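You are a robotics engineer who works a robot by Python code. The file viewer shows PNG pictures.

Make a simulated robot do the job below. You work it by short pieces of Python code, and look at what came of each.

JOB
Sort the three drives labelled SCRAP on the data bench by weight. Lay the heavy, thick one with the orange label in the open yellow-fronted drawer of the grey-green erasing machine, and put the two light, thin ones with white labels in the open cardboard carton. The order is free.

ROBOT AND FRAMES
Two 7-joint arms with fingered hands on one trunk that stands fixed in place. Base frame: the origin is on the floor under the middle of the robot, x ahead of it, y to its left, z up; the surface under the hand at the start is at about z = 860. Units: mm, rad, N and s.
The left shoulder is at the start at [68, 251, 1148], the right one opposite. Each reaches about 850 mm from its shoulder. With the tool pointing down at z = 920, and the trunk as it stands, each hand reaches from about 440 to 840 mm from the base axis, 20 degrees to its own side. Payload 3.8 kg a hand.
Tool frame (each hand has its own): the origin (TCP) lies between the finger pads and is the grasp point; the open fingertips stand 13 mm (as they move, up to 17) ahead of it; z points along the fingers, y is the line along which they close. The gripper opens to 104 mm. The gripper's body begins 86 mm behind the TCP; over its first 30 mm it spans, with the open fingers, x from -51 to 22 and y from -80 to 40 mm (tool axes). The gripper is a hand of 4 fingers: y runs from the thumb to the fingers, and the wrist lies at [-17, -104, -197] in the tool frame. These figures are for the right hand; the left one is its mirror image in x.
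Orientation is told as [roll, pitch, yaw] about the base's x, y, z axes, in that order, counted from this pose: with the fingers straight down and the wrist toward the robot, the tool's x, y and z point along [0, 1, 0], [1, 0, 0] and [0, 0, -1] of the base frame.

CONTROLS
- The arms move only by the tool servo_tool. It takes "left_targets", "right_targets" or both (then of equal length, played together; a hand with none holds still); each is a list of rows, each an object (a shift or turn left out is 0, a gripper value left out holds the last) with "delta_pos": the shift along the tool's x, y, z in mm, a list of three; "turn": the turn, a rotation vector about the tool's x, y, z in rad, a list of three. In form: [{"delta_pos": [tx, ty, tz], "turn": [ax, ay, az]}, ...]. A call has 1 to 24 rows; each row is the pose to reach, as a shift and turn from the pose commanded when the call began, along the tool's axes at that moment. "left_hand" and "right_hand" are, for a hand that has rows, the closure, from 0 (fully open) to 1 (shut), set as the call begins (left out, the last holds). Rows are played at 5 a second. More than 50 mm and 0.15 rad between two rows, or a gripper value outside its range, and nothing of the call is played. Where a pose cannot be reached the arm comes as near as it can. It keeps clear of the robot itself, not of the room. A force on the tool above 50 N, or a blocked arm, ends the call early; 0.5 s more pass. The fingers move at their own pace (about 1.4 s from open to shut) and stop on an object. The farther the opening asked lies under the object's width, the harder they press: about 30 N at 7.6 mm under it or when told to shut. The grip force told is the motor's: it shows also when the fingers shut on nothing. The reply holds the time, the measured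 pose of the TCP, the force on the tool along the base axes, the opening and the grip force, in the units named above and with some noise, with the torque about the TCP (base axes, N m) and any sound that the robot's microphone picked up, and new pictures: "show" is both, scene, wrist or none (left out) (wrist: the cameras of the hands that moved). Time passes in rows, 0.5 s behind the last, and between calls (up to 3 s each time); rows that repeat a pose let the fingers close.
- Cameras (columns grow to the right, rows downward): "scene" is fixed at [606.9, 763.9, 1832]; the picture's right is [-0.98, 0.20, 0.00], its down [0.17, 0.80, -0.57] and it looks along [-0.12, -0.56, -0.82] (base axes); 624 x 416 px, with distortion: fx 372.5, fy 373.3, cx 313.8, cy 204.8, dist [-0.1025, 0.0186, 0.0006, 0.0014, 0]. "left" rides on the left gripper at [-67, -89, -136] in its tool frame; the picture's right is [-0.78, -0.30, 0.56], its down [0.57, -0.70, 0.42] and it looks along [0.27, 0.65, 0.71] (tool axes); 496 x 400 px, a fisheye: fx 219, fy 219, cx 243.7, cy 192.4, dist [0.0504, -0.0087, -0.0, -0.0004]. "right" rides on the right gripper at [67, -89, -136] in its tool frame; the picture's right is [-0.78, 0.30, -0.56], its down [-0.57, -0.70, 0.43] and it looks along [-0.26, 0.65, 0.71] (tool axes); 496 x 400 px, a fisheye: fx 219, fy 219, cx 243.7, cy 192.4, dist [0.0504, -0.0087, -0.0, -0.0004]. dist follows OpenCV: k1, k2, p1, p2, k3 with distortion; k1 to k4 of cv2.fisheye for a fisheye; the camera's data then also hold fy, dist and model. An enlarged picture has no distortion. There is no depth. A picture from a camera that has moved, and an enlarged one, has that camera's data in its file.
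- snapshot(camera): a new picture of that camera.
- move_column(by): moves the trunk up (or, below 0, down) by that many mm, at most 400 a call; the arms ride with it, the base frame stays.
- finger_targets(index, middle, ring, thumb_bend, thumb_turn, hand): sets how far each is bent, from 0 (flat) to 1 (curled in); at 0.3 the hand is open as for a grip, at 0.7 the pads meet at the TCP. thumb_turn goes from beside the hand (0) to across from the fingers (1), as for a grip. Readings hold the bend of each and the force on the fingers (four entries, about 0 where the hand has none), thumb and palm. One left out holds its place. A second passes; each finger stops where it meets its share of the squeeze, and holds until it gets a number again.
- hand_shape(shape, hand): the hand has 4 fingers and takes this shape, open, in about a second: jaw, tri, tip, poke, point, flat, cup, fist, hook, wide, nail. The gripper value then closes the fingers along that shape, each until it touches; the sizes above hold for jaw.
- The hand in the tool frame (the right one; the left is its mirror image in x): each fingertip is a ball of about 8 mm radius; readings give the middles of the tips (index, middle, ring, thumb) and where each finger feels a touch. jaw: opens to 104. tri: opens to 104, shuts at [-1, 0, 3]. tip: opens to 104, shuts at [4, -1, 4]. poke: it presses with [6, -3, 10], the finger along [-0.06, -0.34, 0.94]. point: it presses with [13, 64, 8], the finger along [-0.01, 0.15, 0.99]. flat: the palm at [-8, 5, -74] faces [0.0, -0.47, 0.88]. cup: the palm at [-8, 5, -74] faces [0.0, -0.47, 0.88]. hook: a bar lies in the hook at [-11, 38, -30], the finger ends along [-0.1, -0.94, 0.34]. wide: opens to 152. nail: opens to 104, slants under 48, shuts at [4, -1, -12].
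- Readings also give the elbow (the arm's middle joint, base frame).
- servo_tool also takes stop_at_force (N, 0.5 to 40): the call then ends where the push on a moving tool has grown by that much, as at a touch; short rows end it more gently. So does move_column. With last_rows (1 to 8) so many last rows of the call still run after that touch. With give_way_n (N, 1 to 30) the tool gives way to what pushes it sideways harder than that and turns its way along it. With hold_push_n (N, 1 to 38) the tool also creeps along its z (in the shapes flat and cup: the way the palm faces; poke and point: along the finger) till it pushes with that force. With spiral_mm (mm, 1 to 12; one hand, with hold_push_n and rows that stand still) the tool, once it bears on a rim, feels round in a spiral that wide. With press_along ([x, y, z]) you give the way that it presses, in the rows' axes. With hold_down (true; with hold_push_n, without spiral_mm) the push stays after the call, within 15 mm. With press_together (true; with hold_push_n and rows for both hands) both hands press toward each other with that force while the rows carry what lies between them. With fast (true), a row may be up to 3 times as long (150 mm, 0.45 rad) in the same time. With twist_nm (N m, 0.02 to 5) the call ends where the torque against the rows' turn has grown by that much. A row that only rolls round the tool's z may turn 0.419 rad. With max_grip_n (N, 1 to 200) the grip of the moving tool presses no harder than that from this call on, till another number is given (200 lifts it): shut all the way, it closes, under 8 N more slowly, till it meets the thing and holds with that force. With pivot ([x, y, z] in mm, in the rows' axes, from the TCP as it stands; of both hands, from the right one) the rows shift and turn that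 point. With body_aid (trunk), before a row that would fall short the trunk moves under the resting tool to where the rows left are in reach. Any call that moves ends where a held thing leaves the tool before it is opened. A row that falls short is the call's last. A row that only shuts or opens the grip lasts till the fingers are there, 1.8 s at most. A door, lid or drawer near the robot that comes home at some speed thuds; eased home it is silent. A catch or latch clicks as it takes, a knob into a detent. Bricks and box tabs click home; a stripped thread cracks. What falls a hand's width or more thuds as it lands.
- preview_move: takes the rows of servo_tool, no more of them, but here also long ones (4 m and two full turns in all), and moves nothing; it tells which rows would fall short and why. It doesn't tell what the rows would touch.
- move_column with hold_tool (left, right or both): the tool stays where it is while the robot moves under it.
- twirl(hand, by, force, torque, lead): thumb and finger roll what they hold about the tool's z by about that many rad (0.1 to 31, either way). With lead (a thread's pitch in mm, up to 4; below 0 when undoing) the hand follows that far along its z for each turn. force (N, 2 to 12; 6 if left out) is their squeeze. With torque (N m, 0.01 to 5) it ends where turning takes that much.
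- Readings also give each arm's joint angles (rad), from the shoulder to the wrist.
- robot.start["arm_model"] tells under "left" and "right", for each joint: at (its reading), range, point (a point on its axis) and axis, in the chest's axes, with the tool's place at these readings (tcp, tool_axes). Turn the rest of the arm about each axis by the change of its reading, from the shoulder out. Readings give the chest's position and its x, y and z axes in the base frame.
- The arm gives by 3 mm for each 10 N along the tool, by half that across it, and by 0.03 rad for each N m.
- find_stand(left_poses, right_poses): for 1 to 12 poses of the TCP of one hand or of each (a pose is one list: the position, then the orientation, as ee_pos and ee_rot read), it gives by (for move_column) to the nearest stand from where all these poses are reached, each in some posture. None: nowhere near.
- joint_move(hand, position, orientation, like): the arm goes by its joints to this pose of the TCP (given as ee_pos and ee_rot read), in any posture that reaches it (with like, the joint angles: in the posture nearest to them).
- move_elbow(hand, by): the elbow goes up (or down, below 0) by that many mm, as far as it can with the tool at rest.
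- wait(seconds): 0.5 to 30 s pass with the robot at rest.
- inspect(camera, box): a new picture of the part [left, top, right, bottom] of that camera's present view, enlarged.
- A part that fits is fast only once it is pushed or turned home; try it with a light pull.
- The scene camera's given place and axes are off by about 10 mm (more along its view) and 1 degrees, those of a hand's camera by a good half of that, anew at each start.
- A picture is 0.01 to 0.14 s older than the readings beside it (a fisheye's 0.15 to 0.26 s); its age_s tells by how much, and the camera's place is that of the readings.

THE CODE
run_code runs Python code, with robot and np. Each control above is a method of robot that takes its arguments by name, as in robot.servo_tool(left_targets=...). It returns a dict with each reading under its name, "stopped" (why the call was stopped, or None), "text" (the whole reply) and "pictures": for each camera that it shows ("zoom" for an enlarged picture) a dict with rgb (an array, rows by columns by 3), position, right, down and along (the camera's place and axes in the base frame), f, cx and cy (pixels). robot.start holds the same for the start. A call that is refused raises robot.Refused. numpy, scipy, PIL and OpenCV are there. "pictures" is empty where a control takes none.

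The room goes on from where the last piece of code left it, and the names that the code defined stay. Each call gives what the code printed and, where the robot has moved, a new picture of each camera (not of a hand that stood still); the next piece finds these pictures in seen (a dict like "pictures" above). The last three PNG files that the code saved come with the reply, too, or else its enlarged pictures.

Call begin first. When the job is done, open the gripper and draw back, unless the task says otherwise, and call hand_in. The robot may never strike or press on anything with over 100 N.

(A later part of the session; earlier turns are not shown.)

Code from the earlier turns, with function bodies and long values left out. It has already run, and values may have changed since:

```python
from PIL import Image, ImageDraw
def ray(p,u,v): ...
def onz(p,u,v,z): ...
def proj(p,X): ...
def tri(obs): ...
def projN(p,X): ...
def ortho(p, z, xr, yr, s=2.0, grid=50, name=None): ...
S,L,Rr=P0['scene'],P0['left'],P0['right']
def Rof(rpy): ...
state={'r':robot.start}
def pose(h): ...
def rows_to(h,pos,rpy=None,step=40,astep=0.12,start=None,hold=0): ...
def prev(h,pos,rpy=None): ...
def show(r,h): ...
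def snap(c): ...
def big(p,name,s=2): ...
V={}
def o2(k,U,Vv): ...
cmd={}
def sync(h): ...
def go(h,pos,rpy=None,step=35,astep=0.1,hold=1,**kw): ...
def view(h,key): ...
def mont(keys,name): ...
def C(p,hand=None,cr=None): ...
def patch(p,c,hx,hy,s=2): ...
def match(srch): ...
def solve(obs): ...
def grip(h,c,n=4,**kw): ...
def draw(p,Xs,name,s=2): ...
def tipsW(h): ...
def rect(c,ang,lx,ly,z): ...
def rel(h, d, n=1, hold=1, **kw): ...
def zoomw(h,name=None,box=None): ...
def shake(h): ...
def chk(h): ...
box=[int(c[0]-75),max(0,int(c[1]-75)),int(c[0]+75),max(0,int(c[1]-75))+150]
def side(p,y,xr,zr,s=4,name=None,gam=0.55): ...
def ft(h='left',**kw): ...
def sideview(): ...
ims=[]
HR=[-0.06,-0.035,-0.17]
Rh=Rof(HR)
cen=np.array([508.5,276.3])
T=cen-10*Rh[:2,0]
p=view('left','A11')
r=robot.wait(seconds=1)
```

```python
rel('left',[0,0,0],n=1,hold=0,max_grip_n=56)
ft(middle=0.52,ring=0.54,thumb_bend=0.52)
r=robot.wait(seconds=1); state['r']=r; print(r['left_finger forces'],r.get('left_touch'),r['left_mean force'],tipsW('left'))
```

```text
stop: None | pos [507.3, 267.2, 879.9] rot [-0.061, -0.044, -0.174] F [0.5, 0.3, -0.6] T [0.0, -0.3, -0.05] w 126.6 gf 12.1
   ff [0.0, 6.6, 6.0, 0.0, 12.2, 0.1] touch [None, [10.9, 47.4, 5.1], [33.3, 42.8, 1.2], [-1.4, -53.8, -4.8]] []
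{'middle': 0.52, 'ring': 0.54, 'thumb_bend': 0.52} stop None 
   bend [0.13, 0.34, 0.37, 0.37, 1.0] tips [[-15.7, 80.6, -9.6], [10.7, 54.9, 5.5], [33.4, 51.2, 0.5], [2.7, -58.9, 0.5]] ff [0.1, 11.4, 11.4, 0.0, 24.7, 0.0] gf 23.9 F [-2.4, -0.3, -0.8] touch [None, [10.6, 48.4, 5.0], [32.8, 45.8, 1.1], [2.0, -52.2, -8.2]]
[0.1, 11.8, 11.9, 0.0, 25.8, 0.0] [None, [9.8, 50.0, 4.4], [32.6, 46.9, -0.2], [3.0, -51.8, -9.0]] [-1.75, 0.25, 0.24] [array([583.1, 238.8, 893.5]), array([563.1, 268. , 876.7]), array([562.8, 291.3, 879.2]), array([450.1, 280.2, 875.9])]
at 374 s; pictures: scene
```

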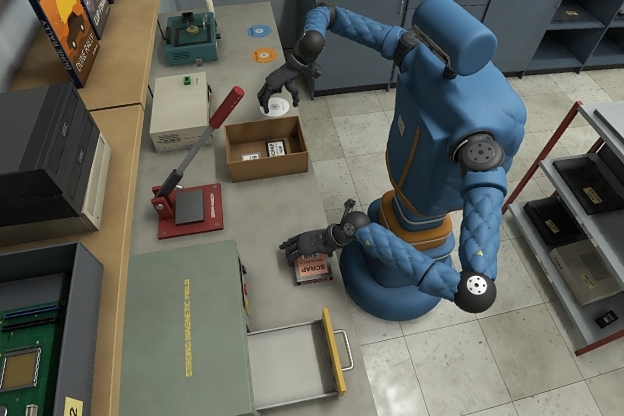

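```python
def rd(h='left',s=1.0):
    r=robot.wait(seconds=s); state['r']=r
    print('  z',r[h+'_ee_pos'],r[h+'_ee_rot'],'F',r[h+'_mean force'],'T',r[h+'_wrist_torque'],'ff',r[h+'_finger forces'],'\n     touch',r.get(h+'_touch'),'tips',r[h+'_fingertips'][1:]); return r
def up(d,n=2):
    R=pose('left')[1]; dd=R.T@np.array([0,0,d])
    r=robot.servo_tool(left_targets=[{'delta_pos':(dd*i/n).tolist()} for i in range(1,n+1)]); state['r']=r; cmd.pop('left',None)
    assert not r['stopped'],r['stopped']
BX=[130,120,370,360]
ims=[zoomw('left',box=BX)]
for d in (2,3,4):
    up(d); rd()
ims.append(zoomw('left',box=BX))
rd(s=4); ims.append(zoomw('left',box=BX))
Image.fromarray(np.hstack(ims)).save('a.png')
```

```text
z [507.0, 267.5, 879.8] [-0.063, -0.036, -0.171] F [-0.3, -0.48, -3.5] T [-0.1, -0.05, -0.03] ff [0.1, 12.0, 12.3, 0.1, 24.1, 0.0] 
     touch [None, [10.0, 49.3, 5.1], [32.6, 47.1, 0.9], [2.5, -51.5, -8.7]] tips [[10.7, 55.4, 4.6], [33.4, 51.2, 0.5], [3.4, -58.0, 1.6]]
  z [507.3, 268.6, 880.8] [-0.064, -0.034, -0.168] F [-0.08, 0.18, -5.6] T [-0.05, -0.02, -0.02] ff [0.0, 11.8, 12.2, 0.1, 23.9, 0.0] 
     touch [None, [10.0, 49.9, 5.6], [32.9, 46.2, 1.2], [2.8, -51.4, -7.9]] tips [[10.7, 55.4, 4.6], [33.4, 51.2, 0.5], [3.4, -58.0, 1.6]]
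  z [506.8, 266.8, 888.6] [-0.06, -0.036, -0.172] F [-0.24, -0.1, -5.96] T [-0.03, 0.0, 0.02] ff [0.0, 12.0, 12.1, 0.0, 23.8, 0.1] 
     touch [None, [9.9, 50.2, 4.7], [32.9, 46.8, 0.8], [3.1, -51.6, -8.1]] tips [[10.7, 55.4, 4.6], [33.4, 51.2, 0.5], [3.4, -58.0, 1.6]]
  z [506.8, 266.9, 888.6] [-0.06, -0.031, -0.17] F [-0.08, 0.07, -5.9] T [-0.05, -0.02, 0.0] ff [0.0, 11.9, 12.2, 0.1, 23.8, 0.0] 
     touch [None, [9.6, 50.1, 6.2], [33.7, 48.1, 0.8], [3.5, -51.2, -7.9]] tips [[10.7, 55.4, 4.6], [33.4, 51.2, 0.5], [3.4, -58.0, 1.6]]
at 383 s; pictures: scene, left, a.png
```

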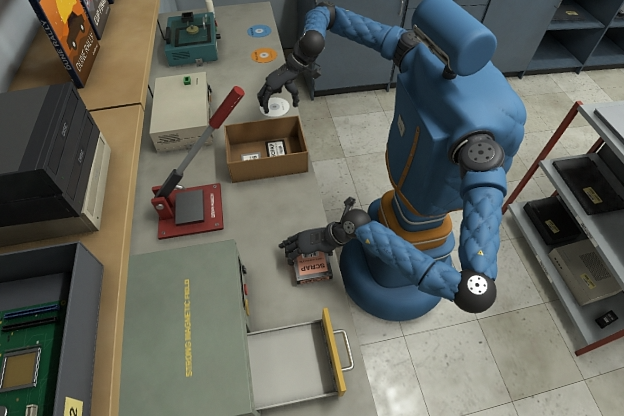

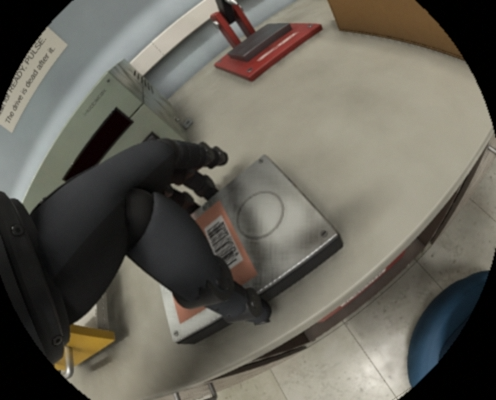

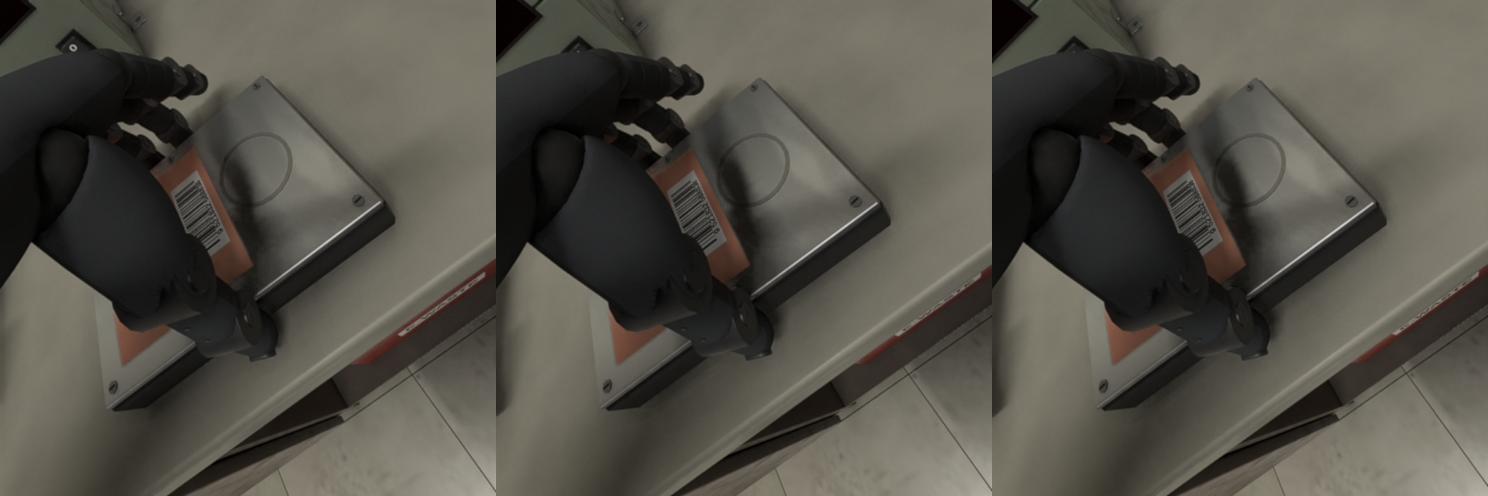

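```python
sync('left')
go('left',[565,285,892],None,step=10); chk('left')
shake('left')
b=zoomw('left',box=BX)
Image.fromarray(np.hstack([ims[-1],b])).save('a.png')
p=view('left','A12'); tp=pose('left')[0]; print(tp,state['r']['left_ee_rot'])
ortho(C(p),tp[2]+6.3+3,(490,650),(200,400),s=3,grid=20,name='b.png')
```

```text
stop: None | pos [565.2, 285.2, 891.9] rot [-0.06, -0.031, -0.17] F [0.9, 0.5, -5.1] T [-0.06, 0.01, -0.01] w 124.3 gf 23.5
   w 124.3 ff [0.1, 11.9, 12.0, 0.0, 23.8, 0.0] touch [None, [10.4, 50.0, 4.7], [32.5, 47.6, 1.3], [2.8, -50.5, -7.9]]
stop: None | pos [566.0, 287.0, 892.5] rot [-0.058, -0.034, -0.169] F [0.2, 0.3, -5.7] T [-0.07, 0.0, 0.02] w 124.2 gf 23.8
[-0.05, -0.1, -5.8] 124.2 [[-15.7, 80.6, -9.6], [10.7, 55.4, 4.6], [33.4, 51.2, 0.5], [3.4, -58.0, 1.6]] [0.0, 12.0, 12.1, 0.1, 23.7, 0.0] [None, [9.7, 50.0, 5.2], [32.8, 46.3, 1.5], [3.7, -51.2, -8.0]]
[565.8 286.8 892.4] [-0.06, -0.034, -0.17]
at 394 s; pictures: scene, left, a.png, b.png
```

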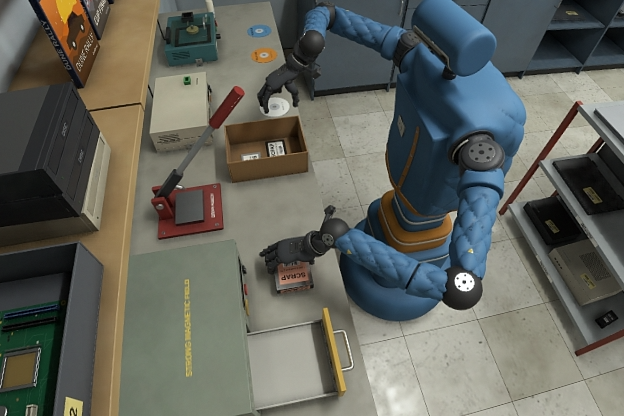

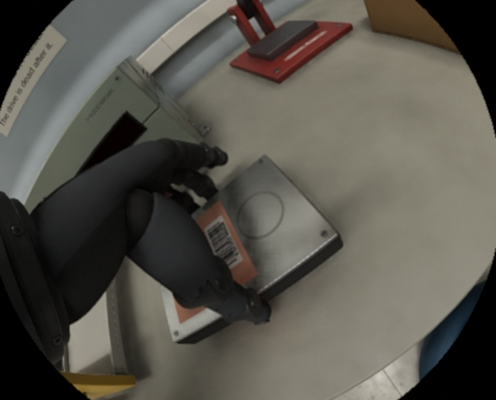

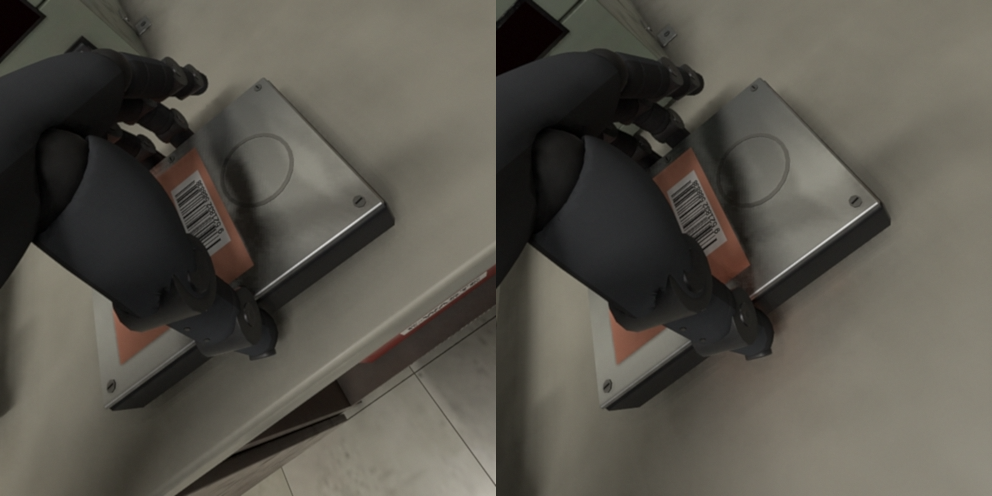

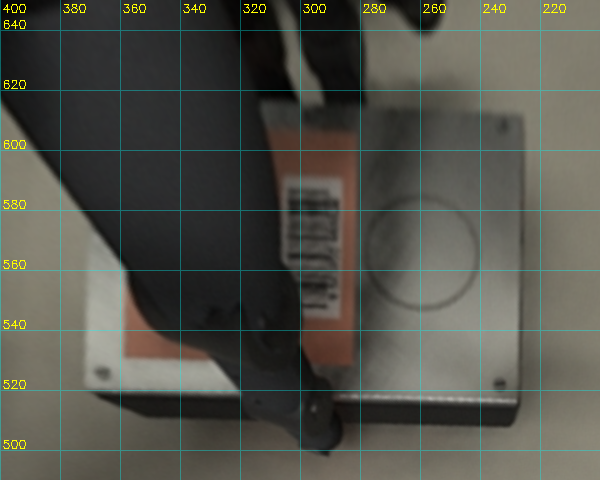

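```python
sync('left')
HR2=[-0.06,-0.034,-0.145]
print(robot.preview_move(left_targets=rows_to('left',[596,548,905],HR2,step=40))['text'][:200])
go('left',[580,300,958],HR2,step=8); chk('left')
go('left',[594,420,958],None,step=10,stop_at_force=6); chk('left')
p=view('left','A13'); big(p,'a.png')
z=robot.inspect(camera='scene',box=[215,250,365,416]); Image.fromarray(z['pictures']['zoom']['rgb']).save('b.png')
```

```text
every row is in reach
left fingertips at the last pose, as now bent (base frame): [[672.0, 521.0, 917.0], [652.0, 549.0, 900.0], [651.0, 573.0, 903.0], [539.0, 558.0, 901.0]]
stop: None | pos [578.4, 298.5, 957.2] rot [-0.06, -0.032, -0.146] F [0.5, 1.0, -5.8] T [-0.1, 0.01, 0.0] w 124.2 gf 24.0
   w 124.2 ff [0.0, 11.8, 12.0, 0.0, 23.5, 0.0] touch [None, [9.0, 49.6, 5.2], [32.8, 47.0, 1.3], [2.6, -50.5, -8.2]]
stop: None | pos [591.8, 418.7, 956.8] rot [-0.06, -0.032, -0.146] F [-1.3, -0.4, -5.6] T [-0.07, 0.01, -0.02] w 124.2 gf 23.8
   w 124.2 ff [0.1, 11.8, 12.0, 0.0, 23.6, 0.0] touch [None, [10.4, 50.4, 4.8], [33.3, 46.8, 0.9], [3.1, -51.0, -7.5]]
at 403 s; pictures: scene, left, a.png, b.png
```

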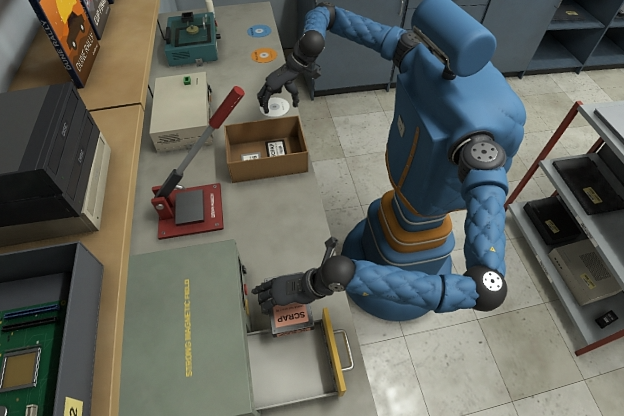

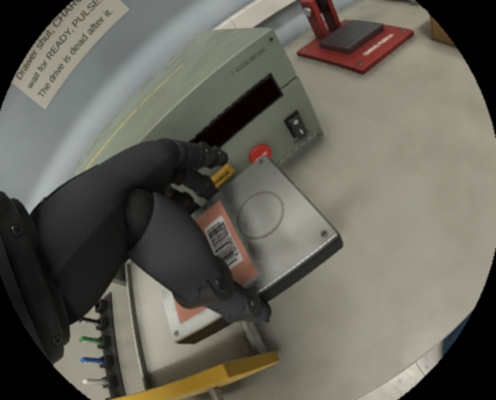

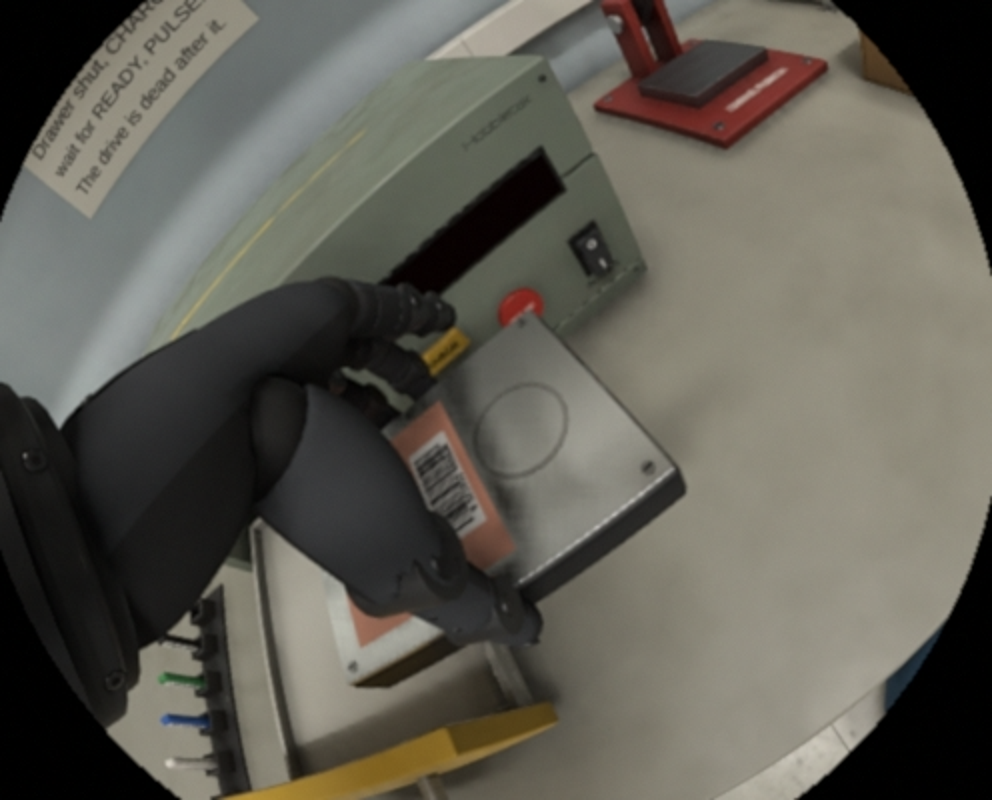

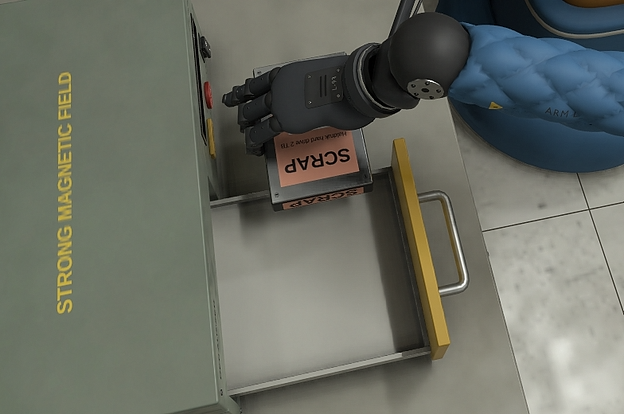

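```python
go('left',[599,550,955],None,step=10,stop_at_force=5); chk('left')
go('left',[599,550,938],None,step=6,stop_at_force=4); chk('left')
p=view('left','A14'); tp=pose('left')[0]; print(tp,state['r']['left_ee_rot'])
a=ortho(C(p),908,(490,730),(440,680),s=2.5,grid=20); b=ortho(C(p),tp[2]+9.3,(490,730),(440,680),s=2.5,grid=20)
Image.fromarray(np.hstack([a,b])).save('a.png')
z=robot.inspect(camera='scene',box=[230,290,360,416]); Image.fromarray(z['pictures']['zoom']['rgb']).save('b.png')
```

```text
stop: None | pos [598.0, 549.4, 952.8] rot [-0.06, -0.032, -0.146] F [0.1, 0.3, -6.3] T [-0.07, -0.02, -0.03] w 124.2 gf 23.6
   w 124.2 ff [0.0, 11.9, 11.9, 0.0, 23.5, 0.0] touch [None, [9.9, 50.4, 4.7], [33.0, 47.0, 0.8], [2.9, -50.2, -8.2]]
stop: None | pos [597.8, 549.7, 937.9] rot [-0.064, -0.032, -0.145] F [-0.7, 0.2, -5.7] T [-0.09, 0.0, -0.01] w 124.2 gf 23.8
   w 124.2 ff [0.0, 11.8, 12.0, 0.0, 23.4, 0.0] touch [None, [10.0, 50.4, 4.9], [32.6, 46.7, 1.4], [3.7, -50.7, -8.5]]
[598.  550.1 937.8] [-0.062, -0.032, -0.146]
at 411 s; pictures: scene, left, a.png, b.png
```

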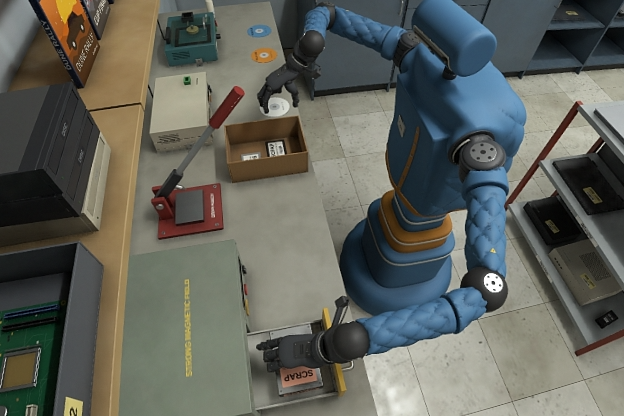

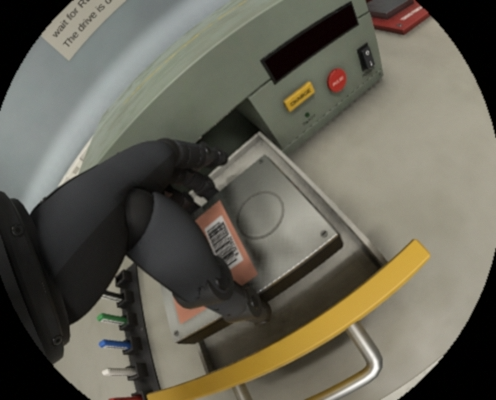

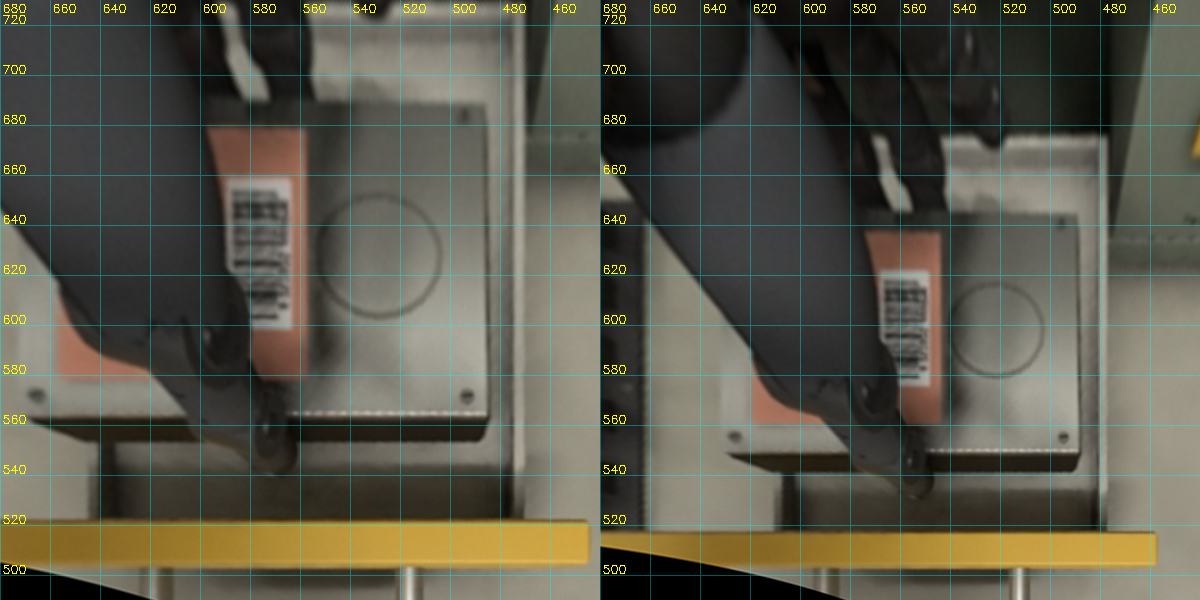

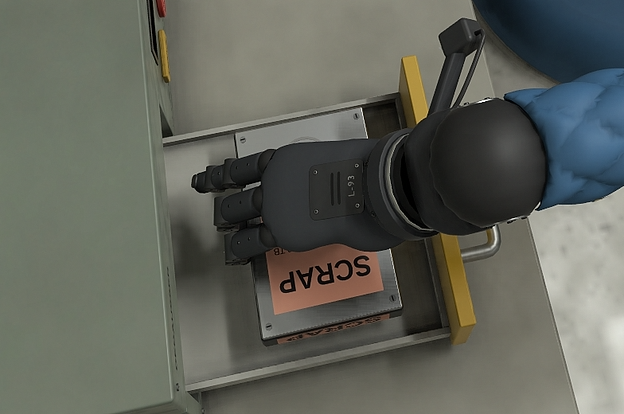

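```python
rel('left',[0,-2.5,0],n=1,hold=2)
r=rel('left',[0,0,-40],n=20,hold=0,stop_at_force=4)
rd()
z=robot.inspect(camera='scene',box=[230,290,360,416]); Image.fromarray(z['pictures']['zoom']['rgb']).save('b.png')
```

```text
stop: None | pos [597.3, 545.7, 938.0] rot [-0.062, -0.032, -0.146] F [0.1, 0.7, -5.9] T [-0.09, 0.0, -0.01] w 124.2 gf 23.6
   ff [0.0, 11.8, 12.0, 0.0, 23.5, 0.0] touch [None, [9.7, 49.3, 4.4], [34.0, 47.8, 1.2], [3.2, -50.9, -8.0]] []
stop: stopped in row 16 (left hand): the force on the tool changed by as much as was asked; the commanded pose now lies on the row's line, as far along as the tool got | pos [597.5, 545.6, 911.5] rot [-0.062, -0.034, -0.146] F [-0.8, 0.1, -3.8] T [-0.08, -0.06, -0.01] w 124.2 gf 23.6
   ff [0.0, 11.7, 12.1, 0.1, 23.7, 0.0] touch [None, [10.4, 49.9, 4.7], [32.9, 47.3, 0.3], [3.5, -50.3, -8.4]] []
  z [597.4, 545.6, 911.6] [-0.063, -0.033, -0.143] F [0.01, 0.07, -4.53] T [-0.09, -0.04, 0.0] ff [0.1, 12.0, 12.2, 0.0, 23.5, 0.1] 
     touch [None, [10.0, 50.6, 5.5], [32.7, 46.9, 0.5], [2.7, -51.1, -7.7]] tips [[10.7, 55.4, 4.6], [33.4, 51.2, 0.5], [3.4, -58.0, 1.6]]
at 417 s; pictures: scene, left, b.png
```

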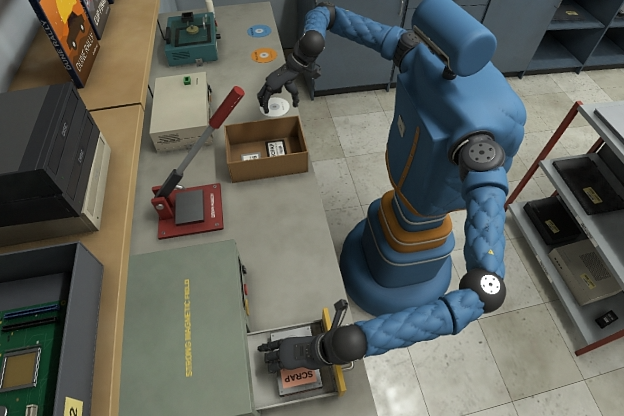

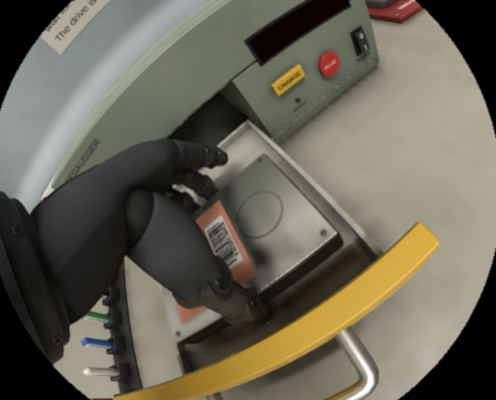

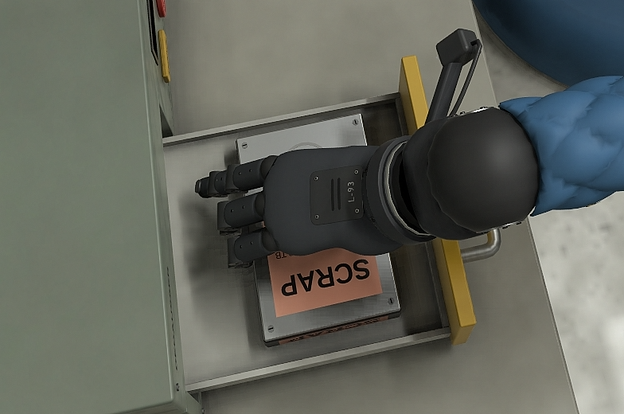

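```python
up(-1.8); r=rd()
if r['left_mean force'][2]<-2.5: up(-1.2); r=rd()
ft(middle=0.27,ring=0.29,thumb_bend=0.23)
r=rd()
assert max(r['left_finger forces'])<1.5
rel('left',[0,0,40],n=8,hold=0,stop_at_force=3)
```

```text
z [597.6, 545.3, 911.2] [-0.063, -0.035, -0.145] F [-0.45, -0.91, -1.37] T [-0.06, -0.09, 0.0] ff [0.0, 11.7, 11.9, 0.0, 23.9, 0.0] 
     touch [None, [9.4, 50.3, 5.4], [33.0, 46.8, 0.4], [1.9, -50.3, -7.8]] tips [[10.7, 55.4, 4.6], [33.4, 51.2, 0.5], [3.4, -58.0, 1.6]]
{'middle': 0.27, 'ring': 0.29, 'thumb_bend': 0.23} stop None 
   bend [0.13, 0.27, 0.28, 0.18, 0.99] tips [[-15.7, 80.6, -9.6], [11.3, 64.1, 4.0], [34.3, 63.2, -0.4], [2.7, -65.1, -0.3]] ff [0.0, 0.0, 0.1, 0.1, 0.0, 0.1] gf 0.1 F [-0.3, 0.6, -0.4] touch None
  z [596.7, 545.4, 908.8] [-0.06, -0.032, -0.146] F [0.11, -0.14, -0.14] T [0.0, 0.02, -0.01] ff [0.1, 0.1, 0.0, 0.0, 0.0, 0.0] 
     touch None tips [[11.3, 64.1, 4.0], [34.3, 63.2, -0.4], [3.2, -66.1, -0.8]]
stop: None | pos [598.3, 546.2, 949.3] rot [-0.06, -0.032, -0.146] F [-0.1, -0.4, -0.6] T [0.03, 0.01, -0.01] w 131.6 gf 0.1
   ff [0.0, 0.1, 0.1, 0.0, 0.0, 0.1] touch None []
at 422 s; pictures: scene, left
```

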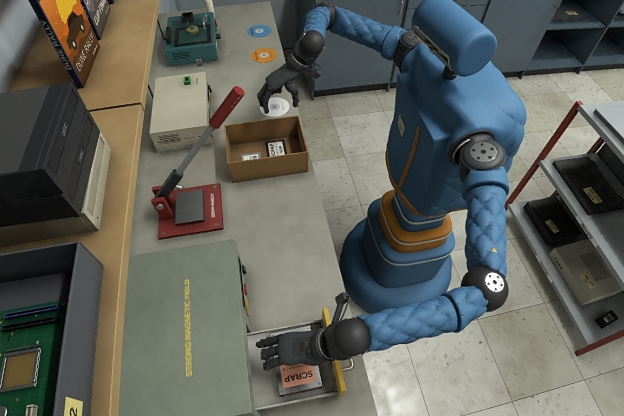

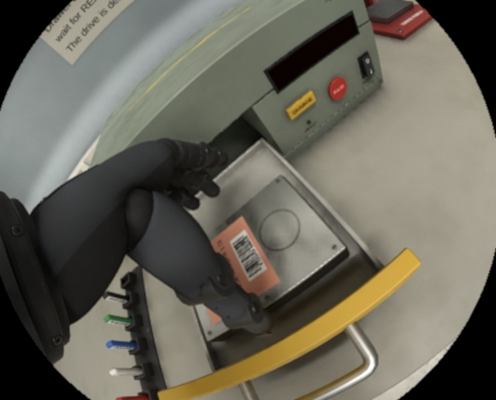

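```python
sync('left')
go('left',[596,546,1010],None,step=15,stop_at_force=4)
go('left',[520,590,1080],[0,0,0],step=20)
robot.hand_shape(shape='jaw',hand='left'); robot.hand_shape(shape='jaw',hand='right')
p=view('left','A15'); big(p,'a.png')
go('left',[430,430,1150],[0,0,0],step=30)
sync('right'); go('right',[520,-150,1090],[0,0,0],step=25)
r=robot.wait(seconds=2); print(r['left_width'],r['right_width'])
S2=robot.snapshot(camera='scene')['pictures']['scene']
Image.fromarray(np.hstack([S['rgb'],S2['rgb']])).save('b.png')
S2=dict(S2); S2['hand']='scene'
p=view('right','B24')
ims=[ortho(C(V['B0']),960,(430,730),(-250,-10),s=1.5,grid=20),ortho(C(p),960,(430,730),(-250,-10),s=1.5,grid=20),ortho(C(V['S0']),910,(450,750),(440,680),s=1.5,grid=20),ortho(C(S2),910,(450,750),(440,680),s=1.5,grid=20)]
Image.fromarray(np.hstack(ims)).save('c.png')
```

```text
stop: None | pos [595.8, 546.4, 1009.6] rot [-0.06, -0.032, -0.146] F [0.5, -0.2, 0.4] T [0.02, -0.01, -0.01] w 131.6 gf 0.1
stop: None | pos [518.9, 589.0, 1080.7] rot [-0.001, -0.003, 0.001] F [0.9, 1.0, -0.2] T [0.01, 0.0, 0.03] w 131.5 gf 0.0
stop: None | pos [429.4, 432.7, 1149.3] rot [0.001, -0.005, 0.002] F [-0.5, 0.9, -0.2] T [-0.01, 0.03, -0.01] w 103.9 gf 0.1
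stop: None | pos [520.4, -149.5, 1089.4] rot [-0.002, -0.003, -0.004] F [0.3, 0.1, 0.3] T [-0.04, 0.01, 0.0] w 96.5 gf 0.0
103.9 96.5
at 438 s; pictures: scene, right, left, a.png, b.png, c.png
```

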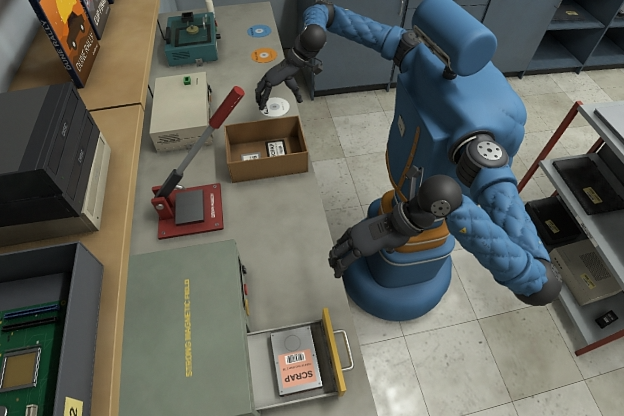

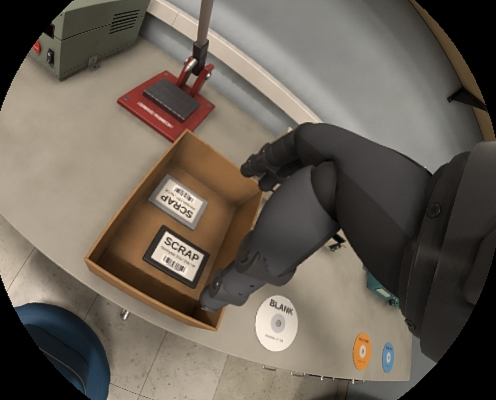

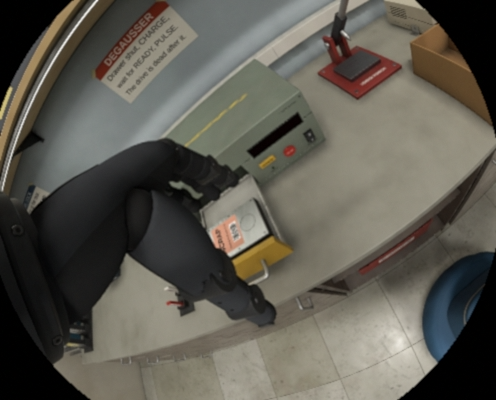

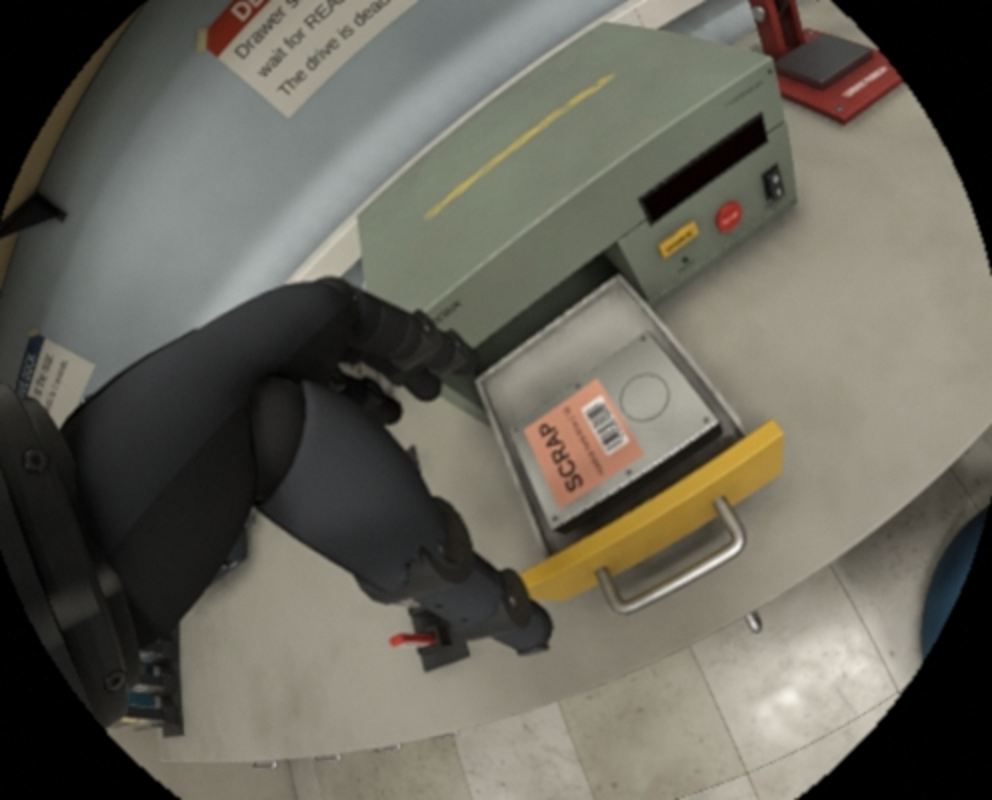

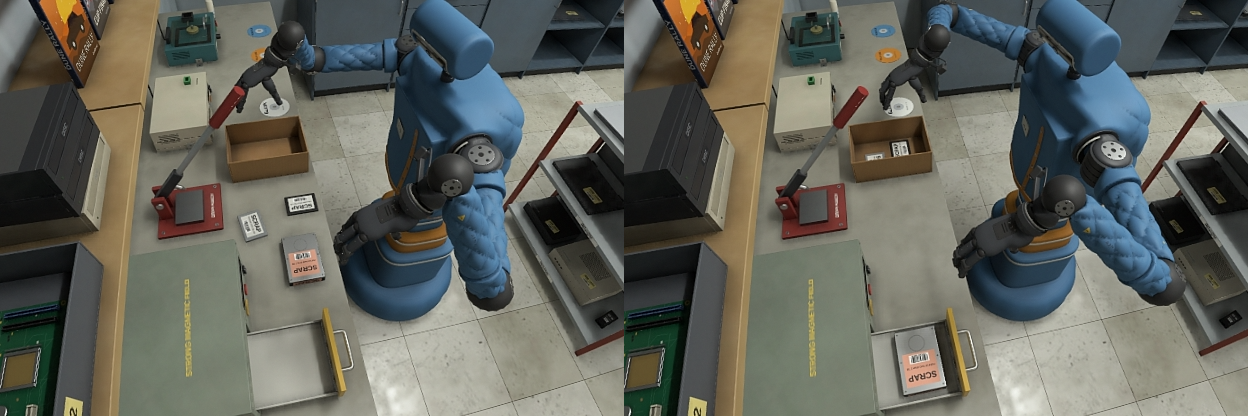

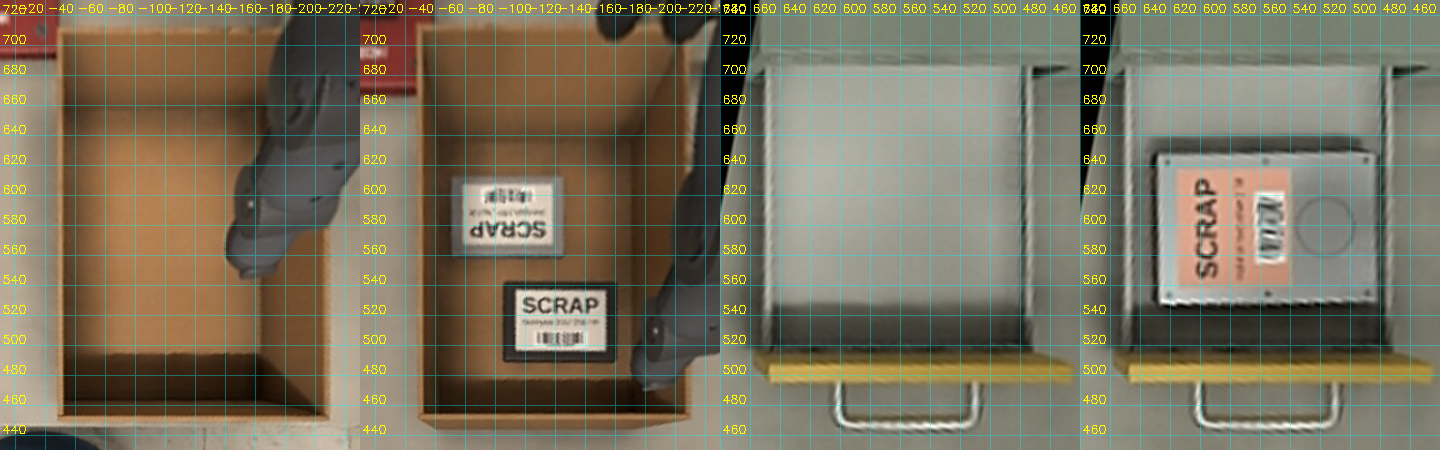

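Request:
hand_in()

```text
Handed in.
```

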